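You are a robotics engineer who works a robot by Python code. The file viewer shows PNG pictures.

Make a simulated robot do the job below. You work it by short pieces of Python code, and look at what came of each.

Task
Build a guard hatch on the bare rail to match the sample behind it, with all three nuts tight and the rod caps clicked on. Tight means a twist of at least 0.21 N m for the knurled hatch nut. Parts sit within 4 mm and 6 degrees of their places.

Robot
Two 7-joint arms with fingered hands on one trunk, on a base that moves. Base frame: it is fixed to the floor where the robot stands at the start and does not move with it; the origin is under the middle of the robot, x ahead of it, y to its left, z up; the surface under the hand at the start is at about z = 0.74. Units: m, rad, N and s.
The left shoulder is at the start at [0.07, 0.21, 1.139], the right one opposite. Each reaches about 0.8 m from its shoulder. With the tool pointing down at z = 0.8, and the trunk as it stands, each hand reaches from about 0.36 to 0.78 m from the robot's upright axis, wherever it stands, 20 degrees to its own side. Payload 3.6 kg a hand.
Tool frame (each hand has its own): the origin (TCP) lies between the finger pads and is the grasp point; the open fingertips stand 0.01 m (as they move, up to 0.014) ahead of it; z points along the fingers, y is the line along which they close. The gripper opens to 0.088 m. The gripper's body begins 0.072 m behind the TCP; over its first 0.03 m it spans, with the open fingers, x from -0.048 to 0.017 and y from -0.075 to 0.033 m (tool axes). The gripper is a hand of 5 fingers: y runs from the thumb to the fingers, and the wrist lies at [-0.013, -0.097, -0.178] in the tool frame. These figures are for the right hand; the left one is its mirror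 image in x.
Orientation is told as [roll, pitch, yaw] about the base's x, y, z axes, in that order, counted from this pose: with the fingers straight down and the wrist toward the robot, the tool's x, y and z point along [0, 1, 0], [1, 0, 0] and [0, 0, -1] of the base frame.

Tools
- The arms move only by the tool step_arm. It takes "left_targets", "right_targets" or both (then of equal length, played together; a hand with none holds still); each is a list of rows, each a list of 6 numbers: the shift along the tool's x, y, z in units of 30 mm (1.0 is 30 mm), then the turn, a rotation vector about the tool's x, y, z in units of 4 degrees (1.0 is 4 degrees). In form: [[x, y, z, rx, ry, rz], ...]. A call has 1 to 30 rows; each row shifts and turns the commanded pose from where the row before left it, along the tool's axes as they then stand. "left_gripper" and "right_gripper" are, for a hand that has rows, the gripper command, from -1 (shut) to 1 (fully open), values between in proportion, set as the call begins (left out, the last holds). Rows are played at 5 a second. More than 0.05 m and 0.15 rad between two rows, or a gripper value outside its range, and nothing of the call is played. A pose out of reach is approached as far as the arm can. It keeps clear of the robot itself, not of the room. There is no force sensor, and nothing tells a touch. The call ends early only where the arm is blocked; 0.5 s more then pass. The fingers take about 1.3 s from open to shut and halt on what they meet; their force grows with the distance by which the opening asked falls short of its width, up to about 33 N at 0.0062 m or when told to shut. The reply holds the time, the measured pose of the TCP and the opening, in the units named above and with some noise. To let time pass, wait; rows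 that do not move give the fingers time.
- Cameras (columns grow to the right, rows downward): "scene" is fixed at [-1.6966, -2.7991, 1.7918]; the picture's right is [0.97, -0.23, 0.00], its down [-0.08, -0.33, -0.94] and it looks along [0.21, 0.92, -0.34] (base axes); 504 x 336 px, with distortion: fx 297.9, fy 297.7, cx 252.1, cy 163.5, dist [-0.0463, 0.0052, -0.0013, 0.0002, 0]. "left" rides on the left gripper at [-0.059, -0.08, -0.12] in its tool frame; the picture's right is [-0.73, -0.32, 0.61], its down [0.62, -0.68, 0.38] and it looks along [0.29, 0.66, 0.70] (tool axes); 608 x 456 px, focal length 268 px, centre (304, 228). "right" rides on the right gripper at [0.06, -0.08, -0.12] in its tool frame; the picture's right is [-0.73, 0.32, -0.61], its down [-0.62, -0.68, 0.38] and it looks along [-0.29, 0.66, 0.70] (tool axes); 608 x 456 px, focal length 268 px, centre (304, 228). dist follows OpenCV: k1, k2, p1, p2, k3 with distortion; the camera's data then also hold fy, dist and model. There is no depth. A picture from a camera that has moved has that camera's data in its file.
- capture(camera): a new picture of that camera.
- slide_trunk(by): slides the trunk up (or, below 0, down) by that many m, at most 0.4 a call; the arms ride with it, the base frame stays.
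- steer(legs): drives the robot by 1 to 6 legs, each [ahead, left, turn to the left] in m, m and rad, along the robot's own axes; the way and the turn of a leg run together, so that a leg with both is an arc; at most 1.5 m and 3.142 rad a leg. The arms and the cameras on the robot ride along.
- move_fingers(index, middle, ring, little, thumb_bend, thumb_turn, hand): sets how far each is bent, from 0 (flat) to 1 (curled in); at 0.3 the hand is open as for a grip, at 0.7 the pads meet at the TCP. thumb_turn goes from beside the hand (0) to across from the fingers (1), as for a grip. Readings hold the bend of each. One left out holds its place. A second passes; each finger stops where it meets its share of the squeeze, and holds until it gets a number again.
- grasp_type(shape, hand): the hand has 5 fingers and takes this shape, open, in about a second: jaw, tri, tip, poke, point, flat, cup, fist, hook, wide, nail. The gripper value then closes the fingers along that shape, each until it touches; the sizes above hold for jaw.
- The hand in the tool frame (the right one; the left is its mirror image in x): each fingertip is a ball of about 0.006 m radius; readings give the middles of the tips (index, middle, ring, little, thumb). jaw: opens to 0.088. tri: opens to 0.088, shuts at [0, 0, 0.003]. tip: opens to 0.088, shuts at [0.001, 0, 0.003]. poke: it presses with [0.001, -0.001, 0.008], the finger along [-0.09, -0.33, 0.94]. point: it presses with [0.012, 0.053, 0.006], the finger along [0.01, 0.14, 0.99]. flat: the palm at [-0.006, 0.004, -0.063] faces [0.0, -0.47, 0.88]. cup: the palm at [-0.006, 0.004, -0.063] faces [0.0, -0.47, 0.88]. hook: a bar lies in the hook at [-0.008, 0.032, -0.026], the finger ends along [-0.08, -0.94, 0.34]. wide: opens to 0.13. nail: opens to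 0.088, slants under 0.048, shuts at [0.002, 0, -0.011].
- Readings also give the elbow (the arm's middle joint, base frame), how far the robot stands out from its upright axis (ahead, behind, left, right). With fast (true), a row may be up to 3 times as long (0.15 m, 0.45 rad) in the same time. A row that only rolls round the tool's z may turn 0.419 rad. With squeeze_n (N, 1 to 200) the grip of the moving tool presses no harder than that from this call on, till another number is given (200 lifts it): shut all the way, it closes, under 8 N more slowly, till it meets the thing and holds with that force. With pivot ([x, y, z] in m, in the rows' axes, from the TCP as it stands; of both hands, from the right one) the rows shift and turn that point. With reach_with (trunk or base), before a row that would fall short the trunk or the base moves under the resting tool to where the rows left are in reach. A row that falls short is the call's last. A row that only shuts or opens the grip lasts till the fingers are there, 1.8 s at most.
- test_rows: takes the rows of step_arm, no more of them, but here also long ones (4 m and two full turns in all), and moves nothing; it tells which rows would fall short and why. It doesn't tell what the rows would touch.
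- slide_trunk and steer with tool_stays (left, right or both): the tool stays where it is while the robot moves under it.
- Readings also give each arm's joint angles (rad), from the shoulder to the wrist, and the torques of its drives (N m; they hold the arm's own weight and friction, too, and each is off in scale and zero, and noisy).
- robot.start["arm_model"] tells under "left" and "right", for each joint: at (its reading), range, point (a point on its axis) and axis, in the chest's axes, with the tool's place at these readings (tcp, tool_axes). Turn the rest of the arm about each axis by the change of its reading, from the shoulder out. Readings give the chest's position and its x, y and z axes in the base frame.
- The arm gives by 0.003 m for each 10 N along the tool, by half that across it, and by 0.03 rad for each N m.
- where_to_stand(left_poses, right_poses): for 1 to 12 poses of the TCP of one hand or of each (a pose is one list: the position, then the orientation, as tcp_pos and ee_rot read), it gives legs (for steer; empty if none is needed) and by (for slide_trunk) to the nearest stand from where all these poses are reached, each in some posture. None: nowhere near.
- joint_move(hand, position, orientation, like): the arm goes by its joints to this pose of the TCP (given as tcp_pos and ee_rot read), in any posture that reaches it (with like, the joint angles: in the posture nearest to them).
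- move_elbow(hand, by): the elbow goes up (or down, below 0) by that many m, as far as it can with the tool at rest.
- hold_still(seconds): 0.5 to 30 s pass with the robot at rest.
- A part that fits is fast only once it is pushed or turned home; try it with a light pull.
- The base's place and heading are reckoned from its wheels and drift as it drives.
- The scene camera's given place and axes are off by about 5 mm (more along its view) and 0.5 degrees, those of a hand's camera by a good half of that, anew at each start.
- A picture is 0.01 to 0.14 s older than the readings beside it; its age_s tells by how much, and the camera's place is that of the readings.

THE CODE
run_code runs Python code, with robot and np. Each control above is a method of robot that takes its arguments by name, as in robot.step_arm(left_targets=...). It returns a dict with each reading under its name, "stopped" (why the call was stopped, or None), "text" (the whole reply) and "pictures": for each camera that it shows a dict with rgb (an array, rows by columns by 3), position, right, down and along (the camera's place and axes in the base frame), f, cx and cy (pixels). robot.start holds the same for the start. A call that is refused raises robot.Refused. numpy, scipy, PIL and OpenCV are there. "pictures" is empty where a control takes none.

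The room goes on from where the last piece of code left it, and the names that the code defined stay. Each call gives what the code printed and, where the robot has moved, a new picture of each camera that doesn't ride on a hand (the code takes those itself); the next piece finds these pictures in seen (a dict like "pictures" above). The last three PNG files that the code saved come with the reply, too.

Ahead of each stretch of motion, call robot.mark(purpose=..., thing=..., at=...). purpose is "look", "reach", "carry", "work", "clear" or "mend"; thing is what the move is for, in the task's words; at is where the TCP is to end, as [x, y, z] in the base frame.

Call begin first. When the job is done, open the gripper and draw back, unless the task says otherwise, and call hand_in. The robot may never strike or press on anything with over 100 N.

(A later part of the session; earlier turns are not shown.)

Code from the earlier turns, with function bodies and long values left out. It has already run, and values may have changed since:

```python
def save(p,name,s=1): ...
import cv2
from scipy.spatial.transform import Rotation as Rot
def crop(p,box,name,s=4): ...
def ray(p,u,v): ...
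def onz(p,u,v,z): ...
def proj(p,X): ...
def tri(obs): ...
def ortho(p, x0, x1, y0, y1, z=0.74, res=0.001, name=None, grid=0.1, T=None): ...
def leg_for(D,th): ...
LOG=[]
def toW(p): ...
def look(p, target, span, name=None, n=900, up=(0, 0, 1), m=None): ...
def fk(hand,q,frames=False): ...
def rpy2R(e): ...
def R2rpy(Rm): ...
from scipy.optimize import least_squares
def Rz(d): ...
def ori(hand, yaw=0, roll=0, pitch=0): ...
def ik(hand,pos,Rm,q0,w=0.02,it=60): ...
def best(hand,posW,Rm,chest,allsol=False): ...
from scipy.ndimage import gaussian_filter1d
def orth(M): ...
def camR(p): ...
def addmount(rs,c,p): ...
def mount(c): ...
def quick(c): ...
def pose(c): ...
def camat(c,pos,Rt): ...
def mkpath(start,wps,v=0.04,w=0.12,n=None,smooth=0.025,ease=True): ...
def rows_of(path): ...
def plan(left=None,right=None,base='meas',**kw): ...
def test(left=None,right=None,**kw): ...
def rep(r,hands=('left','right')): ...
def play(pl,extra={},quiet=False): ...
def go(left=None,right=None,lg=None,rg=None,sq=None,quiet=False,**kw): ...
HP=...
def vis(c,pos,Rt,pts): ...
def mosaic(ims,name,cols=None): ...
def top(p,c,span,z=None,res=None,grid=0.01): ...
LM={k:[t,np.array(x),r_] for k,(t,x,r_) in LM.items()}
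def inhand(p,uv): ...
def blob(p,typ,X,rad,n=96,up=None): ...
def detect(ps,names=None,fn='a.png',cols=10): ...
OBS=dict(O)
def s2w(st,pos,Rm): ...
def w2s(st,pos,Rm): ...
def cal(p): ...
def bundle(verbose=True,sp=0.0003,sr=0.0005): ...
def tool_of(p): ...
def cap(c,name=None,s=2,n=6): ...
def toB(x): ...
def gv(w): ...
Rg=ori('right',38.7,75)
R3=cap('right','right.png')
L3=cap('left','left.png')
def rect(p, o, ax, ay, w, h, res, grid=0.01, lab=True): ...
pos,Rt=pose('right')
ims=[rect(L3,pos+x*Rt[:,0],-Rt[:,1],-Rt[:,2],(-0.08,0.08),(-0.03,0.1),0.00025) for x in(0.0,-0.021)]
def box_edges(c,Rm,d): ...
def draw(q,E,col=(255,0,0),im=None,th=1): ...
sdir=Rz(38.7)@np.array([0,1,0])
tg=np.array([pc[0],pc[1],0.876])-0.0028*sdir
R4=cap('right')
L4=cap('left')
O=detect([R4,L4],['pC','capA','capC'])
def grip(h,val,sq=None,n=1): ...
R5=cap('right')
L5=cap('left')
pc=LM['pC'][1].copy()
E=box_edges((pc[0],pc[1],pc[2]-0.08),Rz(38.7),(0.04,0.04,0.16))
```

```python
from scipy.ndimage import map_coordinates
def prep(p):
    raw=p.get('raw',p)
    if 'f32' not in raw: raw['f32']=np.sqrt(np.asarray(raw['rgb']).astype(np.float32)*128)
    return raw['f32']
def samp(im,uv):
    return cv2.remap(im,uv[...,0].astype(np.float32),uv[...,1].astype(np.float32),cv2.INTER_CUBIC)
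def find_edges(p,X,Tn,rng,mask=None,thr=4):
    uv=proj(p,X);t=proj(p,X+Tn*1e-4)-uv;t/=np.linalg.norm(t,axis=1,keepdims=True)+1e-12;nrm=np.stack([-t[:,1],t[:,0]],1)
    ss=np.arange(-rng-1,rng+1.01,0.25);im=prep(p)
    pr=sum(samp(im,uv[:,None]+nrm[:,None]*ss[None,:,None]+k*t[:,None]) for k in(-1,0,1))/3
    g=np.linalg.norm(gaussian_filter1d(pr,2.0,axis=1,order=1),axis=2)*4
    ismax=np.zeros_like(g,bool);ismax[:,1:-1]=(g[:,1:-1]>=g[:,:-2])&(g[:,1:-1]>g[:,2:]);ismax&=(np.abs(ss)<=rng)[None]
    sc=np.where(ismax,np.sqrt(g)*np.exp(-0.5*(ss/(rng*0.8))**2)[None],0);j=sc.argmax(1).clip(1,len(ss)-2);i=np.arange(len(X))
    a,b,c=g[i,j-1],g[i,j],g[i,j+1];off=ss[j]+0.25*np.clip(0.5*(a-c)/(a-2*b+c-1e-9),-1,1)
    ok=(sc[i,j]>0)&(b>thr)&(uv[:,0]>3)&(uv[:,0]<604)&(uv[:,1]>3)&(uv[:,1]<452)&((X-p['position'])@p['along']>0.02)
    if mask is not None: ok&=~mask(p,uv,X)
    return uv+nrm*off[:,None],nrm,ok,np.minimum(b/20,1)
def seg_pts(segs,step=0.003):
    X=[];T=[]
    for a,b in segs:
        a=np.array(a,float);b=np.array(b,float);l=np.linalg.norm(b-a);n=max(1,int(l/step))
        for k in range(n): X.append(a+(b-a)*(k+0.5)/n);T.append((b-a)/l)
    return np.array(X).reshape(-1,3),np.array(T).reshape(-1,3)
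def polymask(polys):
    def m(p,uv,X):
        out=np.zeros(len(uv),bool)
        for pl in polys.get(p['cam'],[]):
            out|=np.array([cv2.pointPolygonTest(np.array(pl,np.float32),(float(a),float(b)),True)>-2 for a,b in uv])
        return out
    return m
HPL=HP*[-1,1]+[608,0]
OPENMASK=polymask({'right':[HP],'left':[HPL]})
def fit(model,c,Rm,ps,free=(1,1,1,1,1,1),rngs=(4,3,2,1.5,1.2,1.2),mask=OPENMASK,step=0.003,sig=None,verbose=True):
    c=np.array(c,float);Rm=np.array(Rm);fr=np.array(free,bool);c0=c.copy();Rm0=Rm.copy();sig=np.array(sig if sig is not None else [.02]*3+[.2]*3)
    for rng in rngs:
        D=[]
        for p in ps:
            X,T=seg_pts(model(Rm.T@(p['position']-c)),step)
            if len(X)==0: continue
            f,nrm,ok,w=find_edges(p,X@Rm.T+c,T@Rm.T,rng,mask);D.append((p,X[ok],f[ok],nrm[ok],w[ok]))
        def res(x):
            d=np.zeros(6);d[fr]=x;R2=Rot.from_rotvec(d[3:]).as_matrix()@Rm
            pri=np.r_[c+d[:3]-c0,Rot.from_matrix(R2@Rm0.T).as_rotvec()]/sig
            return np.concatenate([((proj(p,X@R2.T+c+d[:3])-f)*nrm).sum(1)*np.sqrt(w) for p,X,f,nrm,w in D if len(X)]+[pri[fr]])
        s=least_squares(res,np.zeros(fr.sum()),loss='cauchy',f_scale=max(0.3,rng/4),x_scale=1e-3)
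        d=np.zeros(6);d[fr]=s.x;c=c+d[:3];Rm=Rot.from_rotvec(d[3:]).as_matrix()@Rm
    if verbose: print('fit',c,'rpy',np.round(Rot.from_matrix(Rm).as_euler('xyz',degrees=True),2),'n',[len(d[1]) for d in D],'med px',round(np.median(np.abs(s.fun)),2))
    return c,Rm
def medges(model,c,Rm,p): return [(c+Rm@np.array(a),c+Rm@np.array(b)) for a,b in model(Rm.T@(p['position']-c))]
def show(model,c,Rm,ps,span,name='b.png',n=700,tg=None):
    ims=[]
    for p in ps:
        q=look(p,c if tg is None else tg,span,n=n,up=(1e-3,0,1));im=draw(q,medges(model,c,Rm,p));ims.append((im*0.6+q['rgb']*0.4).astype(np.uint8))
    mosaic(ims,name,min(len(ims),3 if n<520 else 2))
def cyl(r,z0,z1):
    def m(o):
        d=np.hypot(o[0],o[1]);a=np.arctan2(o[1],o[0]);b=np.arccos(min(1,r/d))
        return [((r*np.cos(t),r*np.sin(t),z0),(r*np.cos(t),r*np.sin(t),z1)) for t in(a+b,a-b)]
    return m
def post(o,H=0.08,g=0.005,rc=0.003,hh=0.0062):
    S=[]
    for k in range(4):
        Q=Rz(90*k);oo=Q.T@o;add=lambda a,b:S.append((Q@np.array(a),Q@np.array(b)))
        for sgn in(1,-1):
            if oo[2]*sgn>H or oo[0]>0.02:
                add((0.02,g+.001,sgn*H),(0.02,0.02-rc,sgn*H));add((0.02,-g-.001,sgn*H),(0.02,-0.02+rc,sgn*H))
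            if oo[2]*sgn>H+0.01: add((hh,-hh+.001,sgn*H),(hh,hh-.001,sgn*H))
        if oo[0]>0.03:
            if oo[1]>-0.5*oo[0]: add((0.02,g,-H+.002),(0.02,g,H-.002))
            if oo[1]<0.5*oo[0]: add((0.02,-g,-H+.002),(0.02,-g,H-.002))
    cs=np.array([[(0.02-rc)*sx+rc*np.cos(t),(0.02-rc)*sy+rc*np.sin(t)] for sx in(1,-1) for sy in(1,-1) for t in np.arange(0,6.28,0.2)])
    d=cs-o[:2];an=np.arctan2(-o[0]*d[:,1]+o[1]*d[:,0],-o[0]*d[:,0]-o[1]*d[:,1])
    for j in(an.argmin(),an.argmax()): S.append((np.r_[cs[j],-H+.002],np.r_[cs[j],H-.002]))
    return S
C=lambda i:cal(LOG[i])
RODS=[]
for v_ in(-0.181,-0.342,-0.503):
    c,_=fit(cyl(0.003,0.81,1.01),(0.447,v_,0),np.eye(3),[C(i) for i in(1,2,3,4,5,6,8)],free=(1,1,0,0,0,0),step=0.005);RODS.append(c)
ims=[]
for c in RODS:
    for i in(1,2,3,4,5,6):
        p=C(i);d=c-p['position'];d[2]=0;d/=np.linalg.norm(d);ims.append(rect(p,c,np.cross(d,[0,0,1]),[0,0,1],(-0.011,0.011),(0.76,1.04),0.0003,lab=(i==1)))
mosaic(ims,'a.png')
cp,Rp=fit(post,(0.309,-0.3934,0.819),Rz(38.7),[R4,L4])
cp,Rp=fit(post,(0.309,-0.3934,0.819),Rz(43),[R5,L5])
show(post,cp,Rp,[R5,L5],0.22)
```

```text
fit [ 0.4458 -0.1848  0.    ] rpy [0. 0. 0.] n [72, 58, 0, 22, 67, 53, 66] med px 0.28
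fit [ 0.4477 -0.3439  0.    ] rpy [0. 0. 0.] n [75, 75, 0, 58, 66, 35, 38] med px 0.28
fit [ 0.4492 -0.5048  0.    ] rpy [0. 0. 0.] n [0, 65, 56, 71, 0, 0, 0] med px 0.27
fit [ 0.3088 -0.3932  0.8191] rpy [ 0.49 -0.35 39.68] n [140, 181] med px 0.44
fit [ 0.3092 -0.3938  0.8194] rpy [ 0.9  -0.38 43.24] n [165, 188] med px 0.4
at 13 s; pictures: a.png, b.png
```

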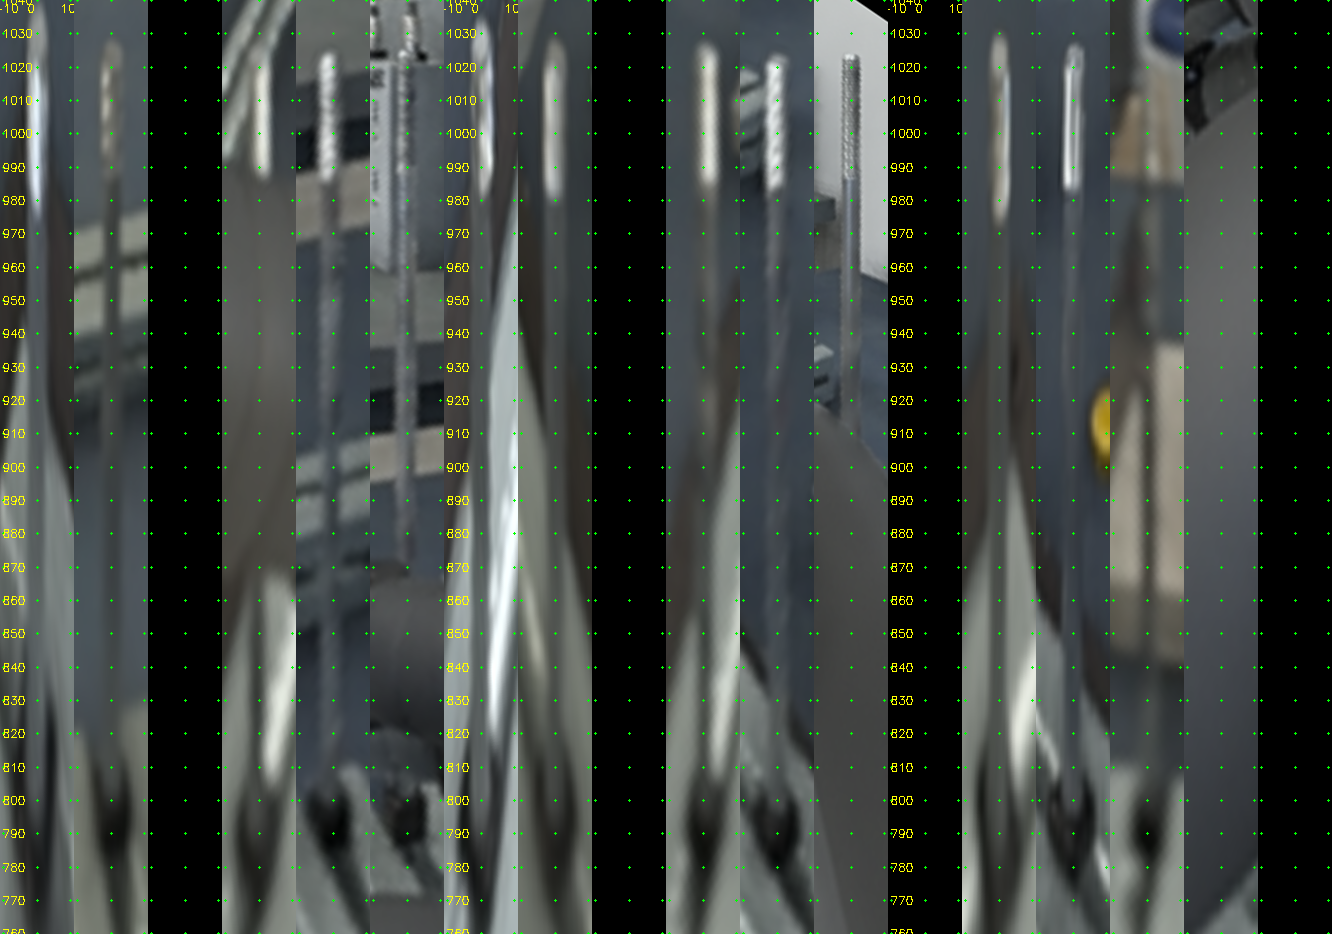

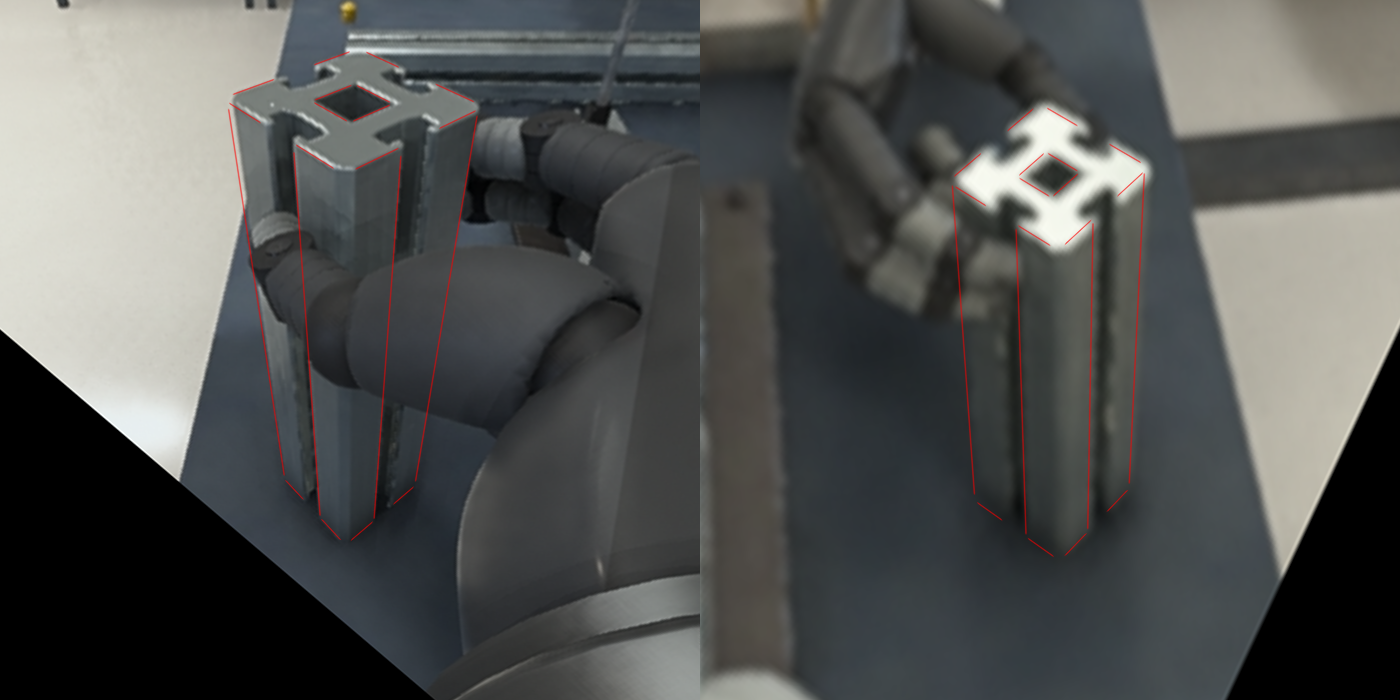

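```python
YAW=0.6
def inhand_T(p,c,Rm):
    pos,Rt=tool_of(p);return Rt.T@(c-pos),Rt.T@Rm
def tool_for(G,c,Rm):
    Rt=Rm@G[1].T;return np.array(c,float)-Rt@G[0],Rt
def obj_at(G,p):
    pos,Rt=tool_of(p);return pos+Rt@G[0],Rt@G[1]
G=inhand_T(R5,cp,Rz(43.2))
p0,R0_=pose('right')
hov=tool_for(G,(RODS[2][0],RODS[2][1],1.024+0.022+0.08),Rz(YAW))
robot.mark(purpose='carry',thing='post',at=toB(tool_for(G,(RODS[2][0],RODS[2][1],0.866),Rz(YAW))[0]))
go(right=[(p0+[0,0,0.04],R0_,0.015),((p0[0]+0.02,p0[1]-0.02,1.12),Rz(-15)@R0_),((0.385,-0.455,hov[0][2]+0.003),Rz(-32)@R0_),hov],v=0.03,w=0.1)
R6=cap('right');L6=cap('left')
c,Rm=obj_at(G,R6);print(c)
cp,Rp=fit(post,c,Rm,[R6,L6]);cr,Rr=fit(post,c,Rm,[R6])
print('bottom',cp-Rp[:,2]*0.08,cr-Rr[:,2]*0.08,RODS[2])
show(post,cp,Rp,[R6,L6],0.3,n=800,tg=cp-[0,0,0.04])
```

```text
right [ 0.4493 -0.507   1.1808]  err mm [0.3 0.8 0.1] deg [-0.32 -0.    0.28] w 0.0285 q [ 1.12  1.37 -0.8   2.22  1.7  -0.53  1.4 ] tq [ 8.7  3.6  7.  -0.9 -0.1  1.   0.3]
t 17.3 stopped None chest [-0.0181 -0.3558  1.1385]
[ 0.4496 -0.5044  1.1261]
fit [ 0.45   -0.5065  1.1256] rpy [-1.19 -0.16 -0.78] n [183, 242] med px 0.29
fit [ 0.45   -0.5065  1.1257] rpy [-1.14 -0.21 -0.67] n [183] med px 0.22
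bottom [ 0.4502 -0.5082  1.0457] [ 0.4503 -0.5081  1.0457] [ 0.4492 -0.5048  0.    ]
at 17 s; pictures: scene, b.png
```

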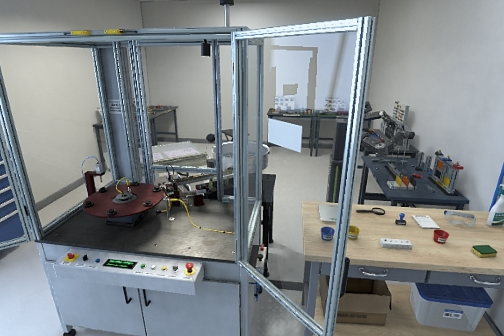

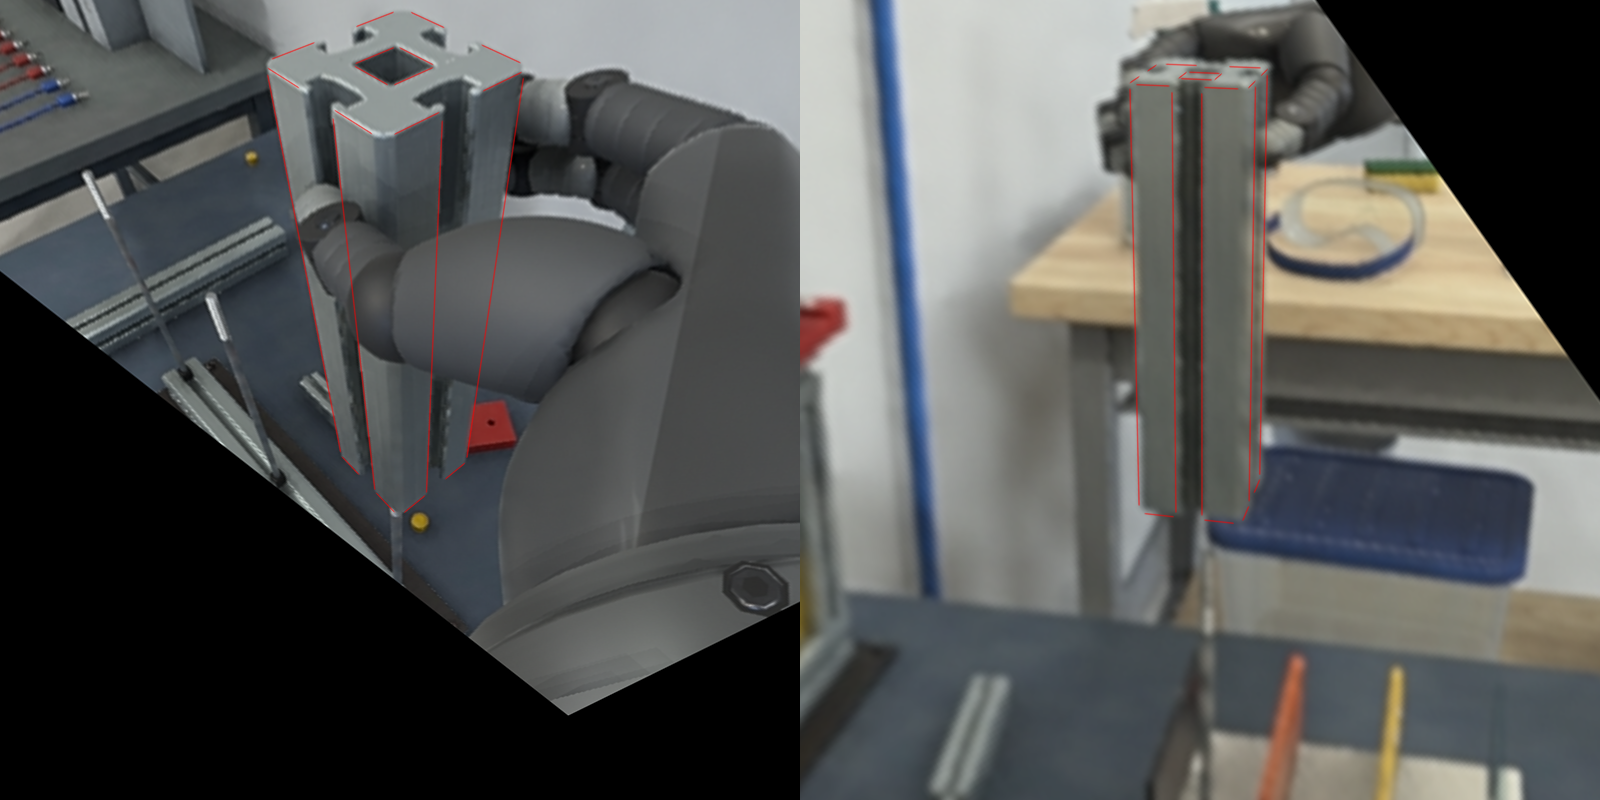

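```python
c,_=fit(cyl(0.003,0.81,1.01),RODS[2],np.eye(3),[C(i) for i in(2,3,4)]+[R6],free=(1,1,0,0,0,0),step=0.005,rngs=(2,1.5,1.2));RODS[2]=c
G=inhand_T(R6,cp,Rp)
def postat(k,zb,yaw=0): return tool_for(G,(RODS[k][0],RODS[k][1],zb+0.08),Rz(YAW+yaw))
go(right=[postat(2,1.036)+(0.004,),postat(2,1.005)+(0.008,)],smooth=0)
R7=cap('right');L7=cap('left')
c,Rm=obj_at(G,R7);print(c)
cp,Rp=fit(post,c,Rm,[R7,L7]);print('bottom',cp-Rp[:,2]*0.08,RODS[2])
show(post,cp,Rp,[R7,L7],0.3,n=700,tg=cp-[0,0,0.04])
```

```text
fit [ 0.4488 -0.5045  0.    ] rpy [0. 0. 0.] n [65, 59, 71, 41] med px 0.29
right [ 0.4491 -0.5071  1.1409]  err mm [ 0.7 -0.9  0.8] deg [-0.07  0.05 -0.48] w 0.0285 q [ 1.    1.4  -0.83  2.24  1.74 -0.4   1.29] tq [ 7.6  5.7  7.1 -0.1 -0.   1.   0.2]
t 19.2 stopped None chest [-0.0181 -0.3558  1.1385]
[ 0.4495 -0.5055  1.0858]
fit [ 0.4502 -0.5044  1.0845] rpy [-1.05  0.52 -0.12] n [171, 250] med px 0.31
bottom [ 0.4494 -0.5059  1.0046] [ 0.4488 -0.5045  0.    ]
at 19 s; pictures: scene, b.png
```

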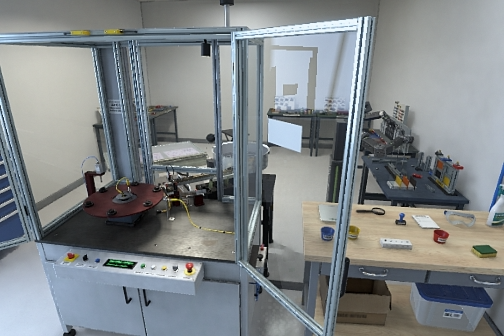

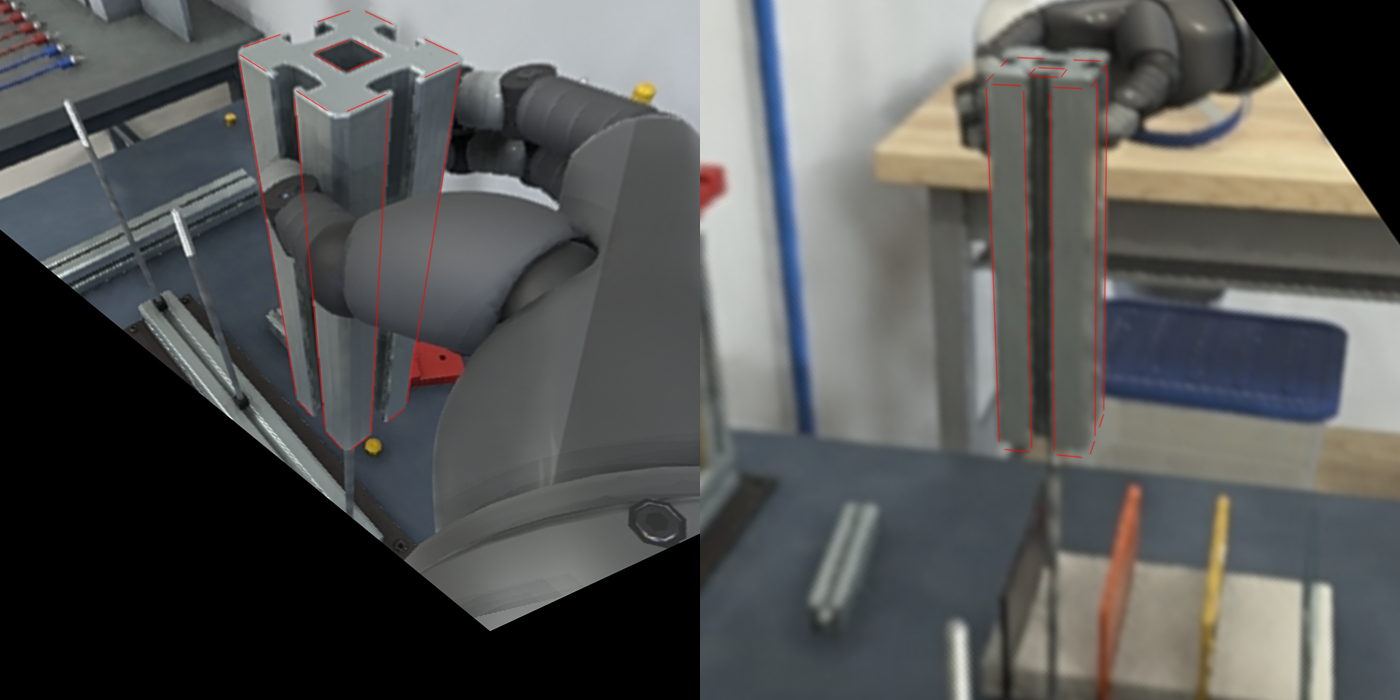

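```python
G=inhand_T(R7,cp,Rp)
def upright(G0,tool,c,Rm):
    # keep the hand's tilt, only fix yaw and the place of the post's bottom
    return None
p0,R0_=pose('right');b=cp-Rp[:,2]*0.08
mid=(b+cp)/2
go(right=[(p0+np.array([RODS[2][0]-mid[0],RODS[2][1]-mid[1],0.812-b[2]]),Rz(0.7)@R0_)],v=0.015)
R8=cap('right');L8=cap('left')
c,Rm=obj_at(G,R8);print(c)
cp,Rp=fit(post,c,Rm,[R8,L8]);print('bottom',cp-Rp[:,2]*0.08,'top',cp+Rp[:,2]*0.08,RODS[2])
show(post,cp,Rp,[R8,L8],0.3,n=700,tg=cp-[0,0,0.0])
mosaic([look(R8,(RODS[2][0],RODS[2][1],0.79),0.1,n=600)['rgb'],look(R8,(RODS[1][0],RODS[1][1],0.79),0.1,n=600)['rgb']],'a.png')
```

```text
right [ 0.4478 -0.505   0.9479]  err mm [-0.2  1.5 -0.5] deg [-0.07  0.04  0.38] w 0.0285 q [ 0.29  1.2  -0.64  2.08  2.12 -0.2   0.37] tq [8.3 7.8 6.8 2.7 0.1 0.4 0.4]
t 22.7 stopped None chest [-0.0177 -0.3558  1.1387]
[ 0.4488 -0.5023  0.8915]
fit [ 0.4484 -0.5037  0.8924] rpy [-0.56 -0.05  1.  ] n [177, 176] med px 0.25
bottom [ 0.4485 -0.5045  0.8124] top [ 0.4483 -0.5029  0.9724] [ 0.4488 -0.5045  0.    ]
at 23 s; pictures: scene, b.png, a.png
```

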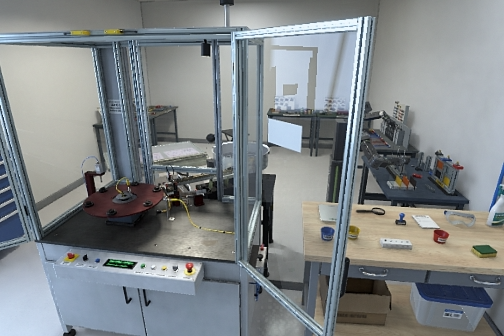

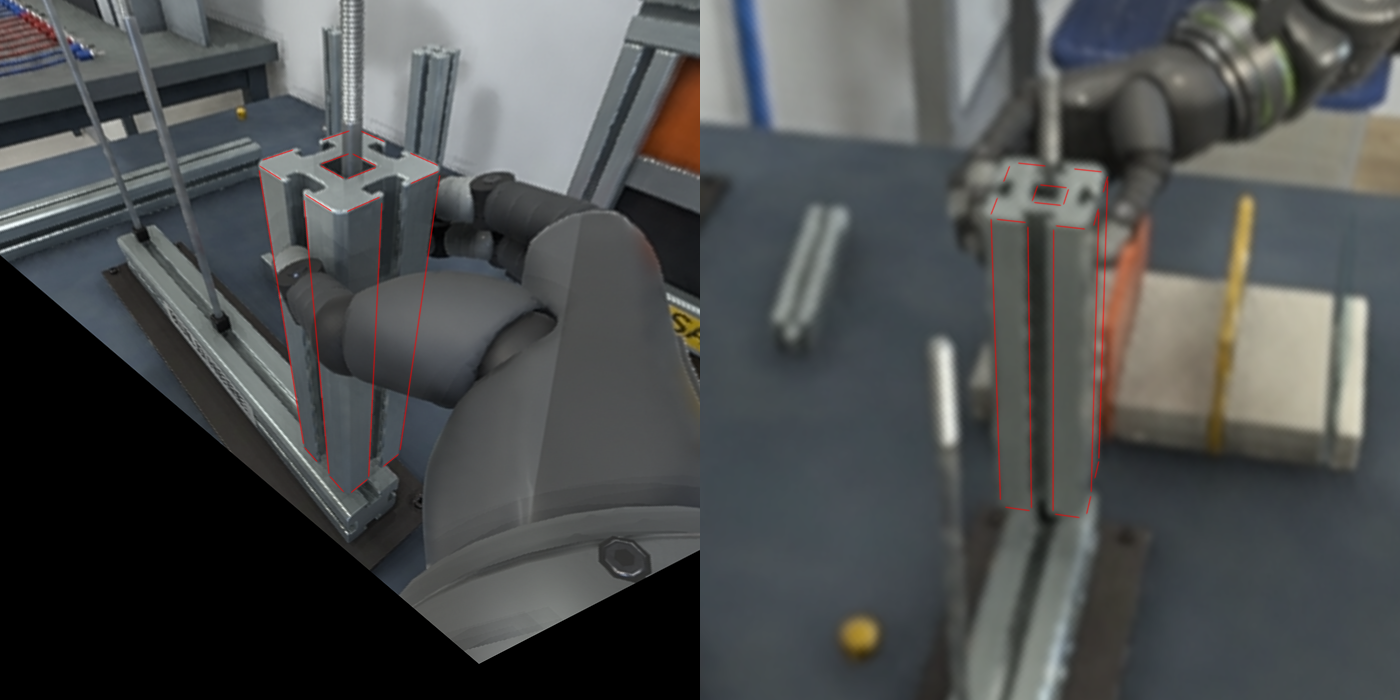

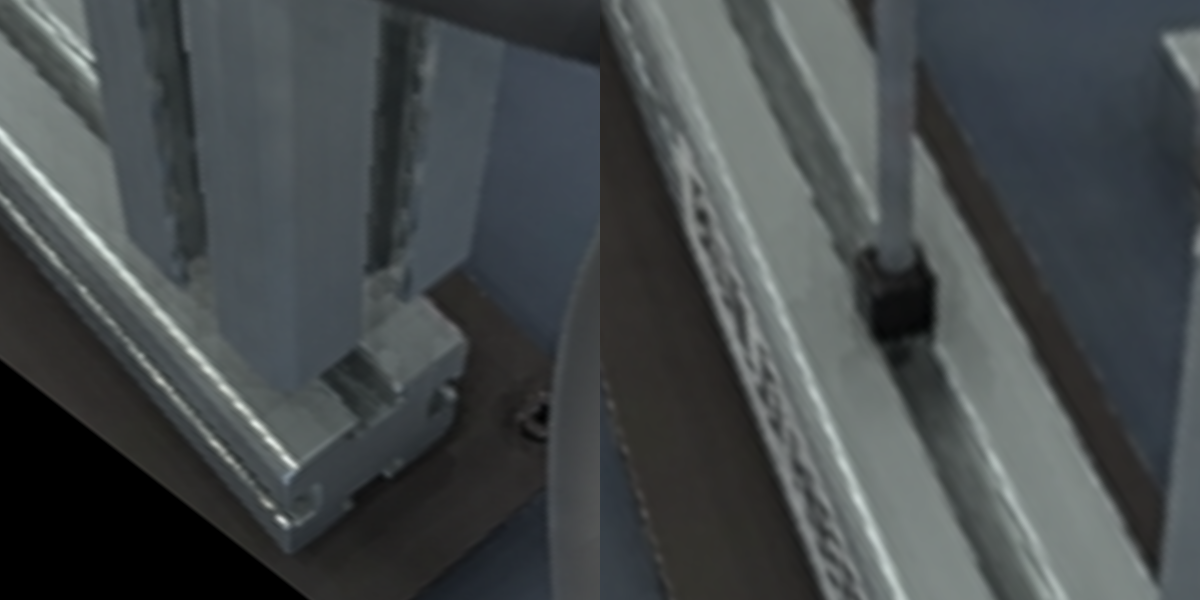

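```python
ims=[]
def W_(k): return np.array([RODS[k][0],RODS[k][1],0])
RU=Rz(YAW)[:,0];RV=Rz(YAW)[:,1];ZZ=np.array([0,0,1.])
for i in(R8,):
    ims.append(rect(i,W_(2)-0.02*RV,RU,ZZ,(-0.05,0.05),(0.73,0.83),0.0002))
ims.append(rect(C(4),W_(0)+0.02*RV,-RU,ZZ,(-0.05,0.05),(0.73,0.83),0.0002))
ims.append(rect(R8,W_(1)-0.005*RV,RU,ZZ,(-0.05,0.05),(0.73,0.83),0.0002))
mosaic(ims,'a.png')
```

```text
at 23 s; pictures: a.png
```

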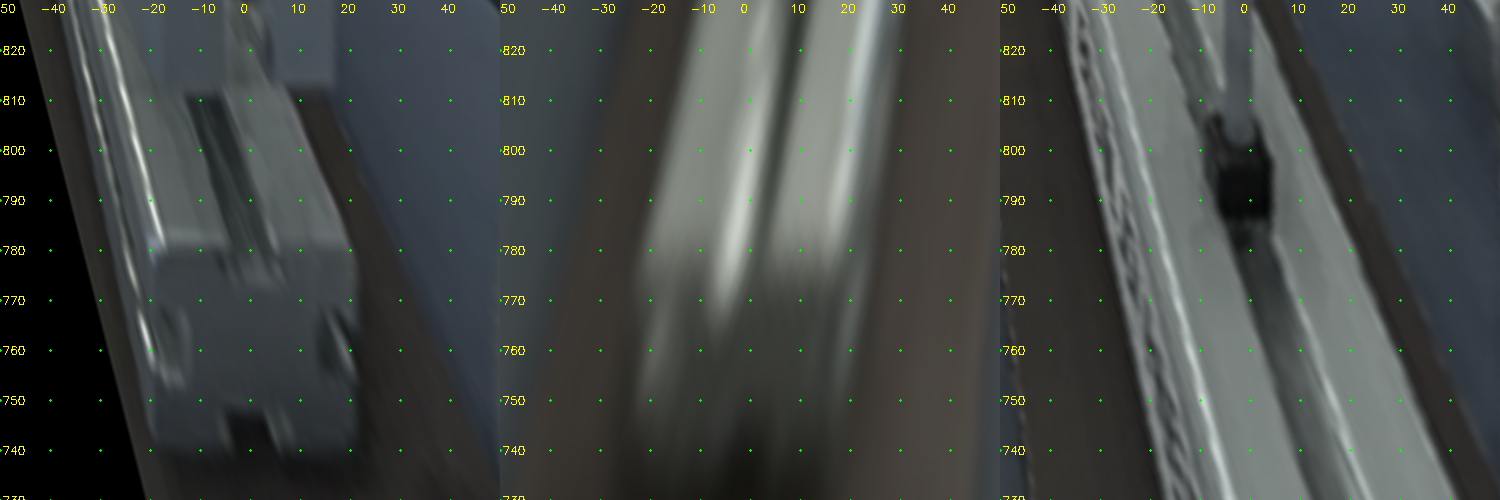

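```python
G=inhand_T(R8,cp,Rp);p0,R0_=pose('right')
go(right=[(p0+[0.0002,-0.0003,-0.0285],R0_)],v=0.004)
R9=cap('right');L9=cap('left')
c,Rm=obj_at(G,R9);print(c)
cp,Rp=fit(post,c,Rm,[R9,L9]);print('bottom',cp-Rp[:,2]*0.08,'top',cp+Rp[:,2]*0.08,RODS[2])
show(post,cp,Rp,[R9,L9],0.26,n=700)
mosaic([look(R9,(RODS[2][0],RODS[2][1],0.79),0.1,n=600)['rgb'],look(L9,(RODS[2][0],RODS[2][1],0.79),0.1,n=600)['rgb']],'a.png')
```

```text
right [ 0.448  -0.5038  0.9231]  err mm [0.  1.4 3.6] deg [ 0.38 -0.39 -0.14] w 0.0289 q [ 0.18  1.11 -0.56  2.03  2.14 -0.24  0.25] tq [ 3.9  8.1  3.7  1.3 -0.2 -0.7  0.1]
t 25.0 stopped None chest [-0.0201 -0.3553  1.1388]
[ 0.449  -0.5022  0.8675]
fit [ 0.4486 -0.5026  0.8679] rpy [-0.59 -0.19 -0.22] n [169, 273] med px 0.38
bottom [ 0.4489 -0.5035  0.7879] top [ 0.4484 -0.5018  0.9478] [ 0.4488 -0.5045  0.    ]
at 25 s; pictures: scene, b.png, a.png
```

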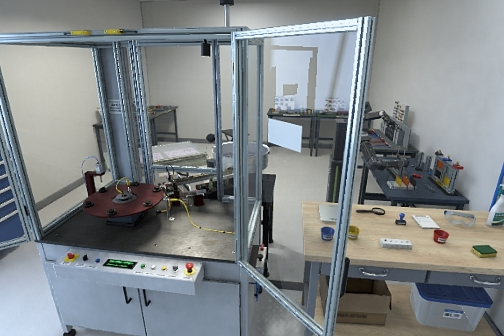

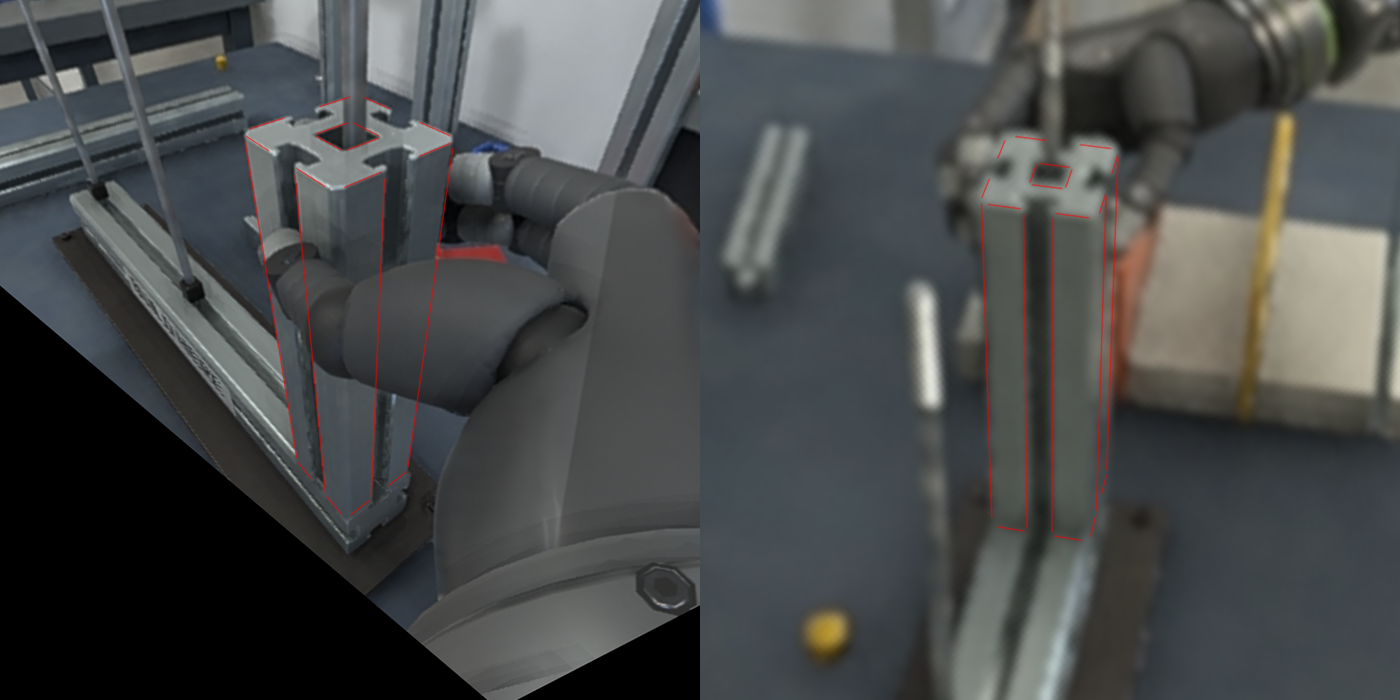

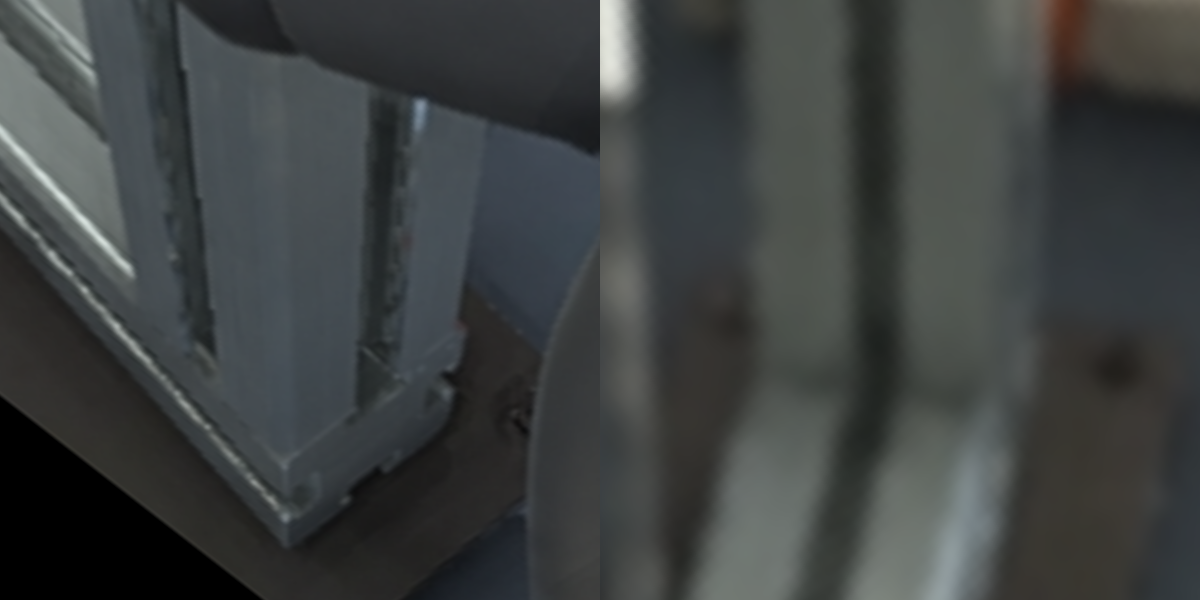

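```python
LM.pop('pC_old',None);LM['pC_old']=LM.pop('pC');OBS={(('pC_old' if k=='pC' else k),i):v for (k,i),v in OBS.items()}
cA,RA=fit(post,(0.7775,-0.0806,0.819),Rz(-25),[C(0),C(1),C(5),C(6)],free=(1,1,0,0,0,1))
cB,RB=fit(post,(0.795,-0.222,0.819),Rz(5),[C(1),C(3),C(5),C(6),R8],free=(1,1,0,0,0,1))
mosaic([top(C(0),(0.7775,-0.0806,0.899),0.08),top(C(1),(0.7775,-0.0806,0.899),0.08),top(C(1),(0.795,-0.222,0.899),0.08)],'a.png')
robot.mark(purpose='clear',thing='post',at=toB((0.42,-0.66,1.05)))
grip('right',0.75)
p0,R0_=pose('right')
go(right=[(p0+[0,-0.05,0.012],R0_,0.02),((0.435,-0.61,0.99),ori('right',0,55)),((0.42,-0.66,1.05),ori('right',0,20))],v=0.03)
R10=cap('right','right.png');L10=cap('left')
cp,Rp=fit(post,cp,Rp,[R10,L10,]);print('bottom',cp-Rp[:,2]*0.08,'top',cp+Rp[:,2]*0.08,RODS[2])
```

```text
fit [ 0.7772 -0.0809  0.819 ] rpy [  0.     0.   -15.68] n [224, 238, 243, 250] med px 0.25
fit [ 0.798 -0.222  0.819] rpy [ 0.    0.   12.37] n [279, 199, 231, 302, 208] med px 0.26
right [ 0.4467 -0.5044  0.9195]  err mm [-1.3  0.9  0.1] deg [ 0.18 -0.02 -0.1 ] w 0.0773 q [ 0.18  1.12 -0.56  2.03  2.14 -0.24  0.25] tq [6.5 8.  6.1 2.6 0.1 0.  0.2]
t 27.0 stopped None chest [-0.0184 -0.3562  1.1372]
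[[0.0076, 0.0436, 0.0035], [-0.0069, 0.0445, 0.0035], [-0.0204, -0.0048, -0.0475], [-0.031, -0.0066, -0.0538], [-0.0003, -0.046, 0.0021]] [0.35, 0.35, 0.96, 0.97, 0.35, 0.98]
right [ 0.4206 -0.6617  1.0486]  err mm [ 0.6 -1.7 -1.4] deg [ 0.24 -0.29 -0.16] w 0.0773 q [ 0.06  2.3  -0.25  2.18  2.3  -0.34  0.33] tq [ 5.7  9.5  5.2 -3.1 -0.1  0.2  0.2]
t 30.2 stopped None chest [-0.0185 -0.3562  1.1375]
fit [ 0.4476 -0.5058  0.8676] rpy [ 0.92 -0.51 -0.37] n [223, 227] med px 0.24
bottom [ 0.4483 -0.5045  0.7876] top [ 0.4469 -0.5071  0.9476] [ 0.4488 -0.5045  0.    ]
at 30 s; pictures: scene, a.png, right.png
```

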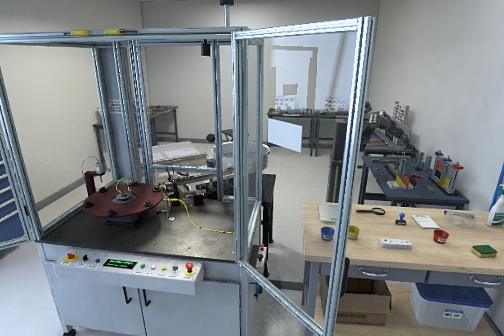

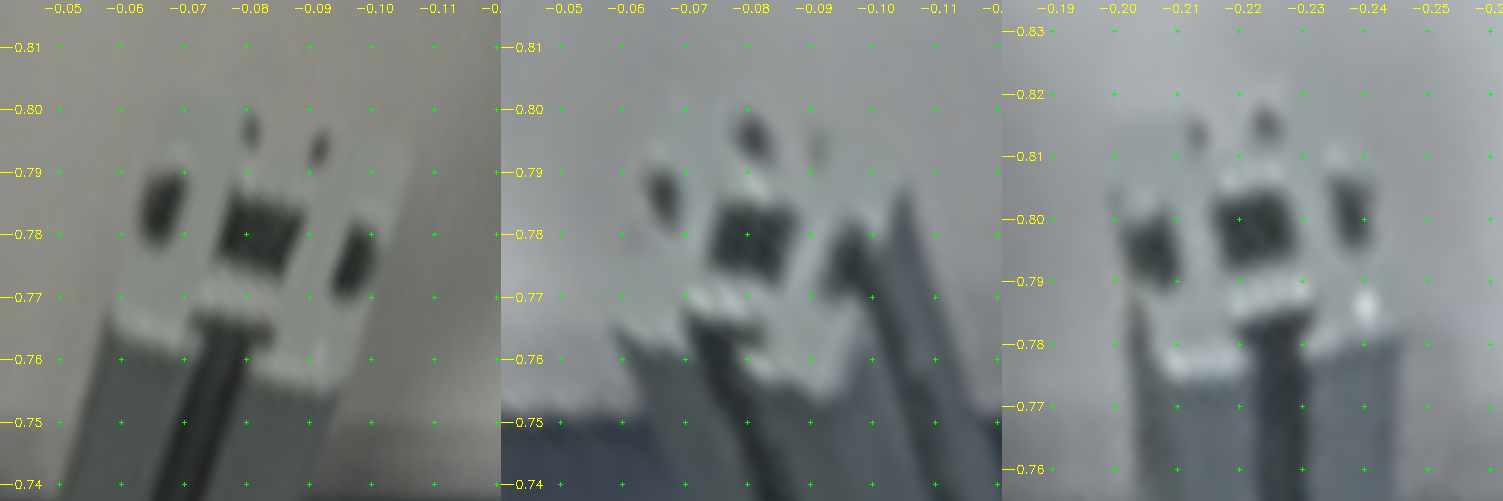

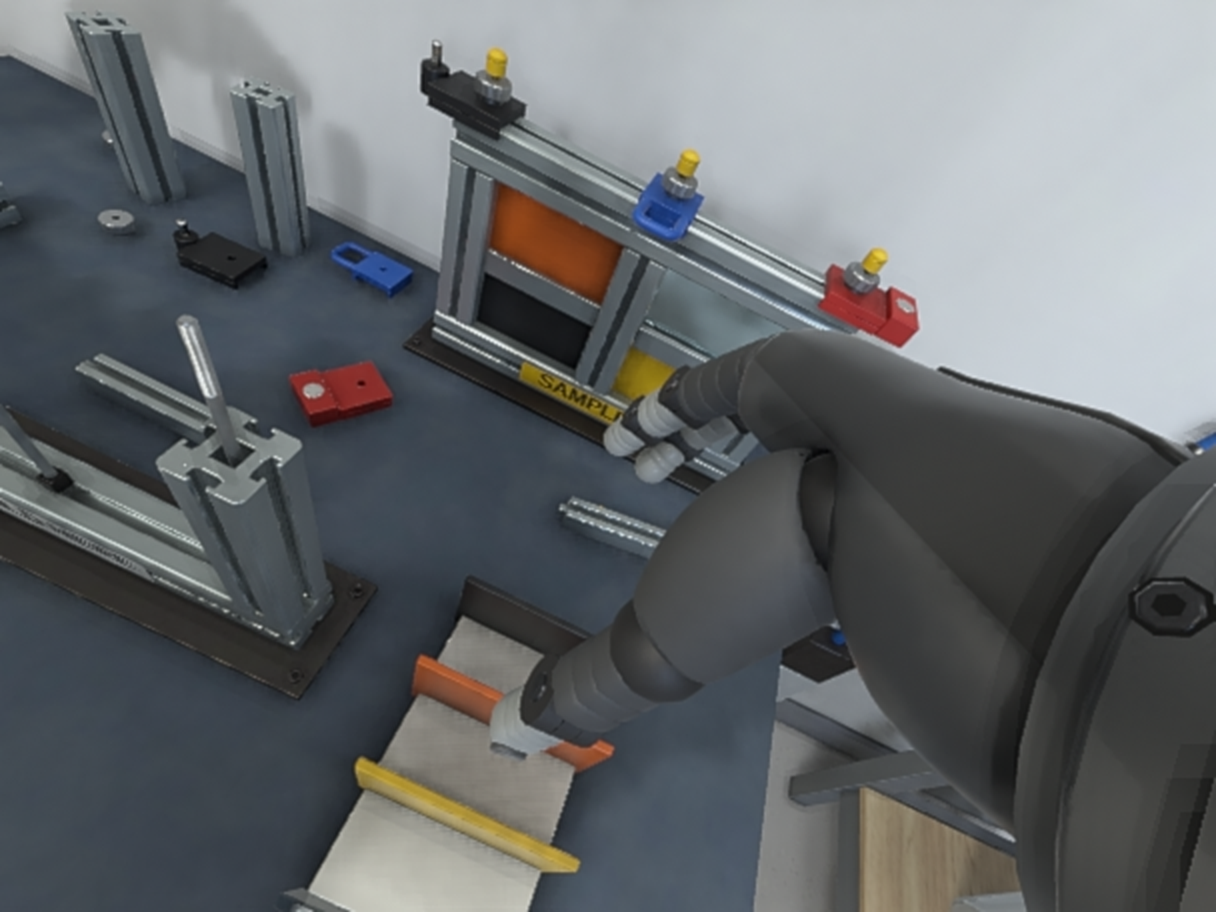

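```python
def axes_draw(q,pos,Rt,h):
    s=1 if h=='right' else -1;im=q['rgb'].copy()
    for X,rr,col in[((0,0,0),0.005,(255,0,0)),((-0.013*s,-0.097,-0.178),0.04,(0,255,0)),((0.06*s,-0.08,-0.12),0.02,(255,255,0)),((-0.013*s,-0.064,-0.134),0.035,(0,255,255))]:
        Xw=pos+Rt@np.array(X);uv=proj(q,Xw);cv2.circle(im,tuple(uv.astype(int)),int(rr*q['f']/np.linalg.norm(Xw-q['position'])),col,1)
    return im
ims=[]
for p,src,h in[(L3,R3,'right'),(L8,R8,'right'),(L10,R10,'right'),(C(5),C(4),'left')]:
    pos,Rt=tool_of(src);q=look(p,pos+Rt@np.array([0,-0.07,-0.13]),0.4,n=650);ims.append(axes_draw(q,pos,Rt,h))
mosaic(ims,'a.png',2)
mosaic([top(R10,(RODS[2][0],RODS[2][1],0.9475),0.07),top(R9,(RODS[2][0],RODS[2][1],0.9475),0.07)],'b.png')
```

```text
at 30 s; pictures: a.png, b.png
```

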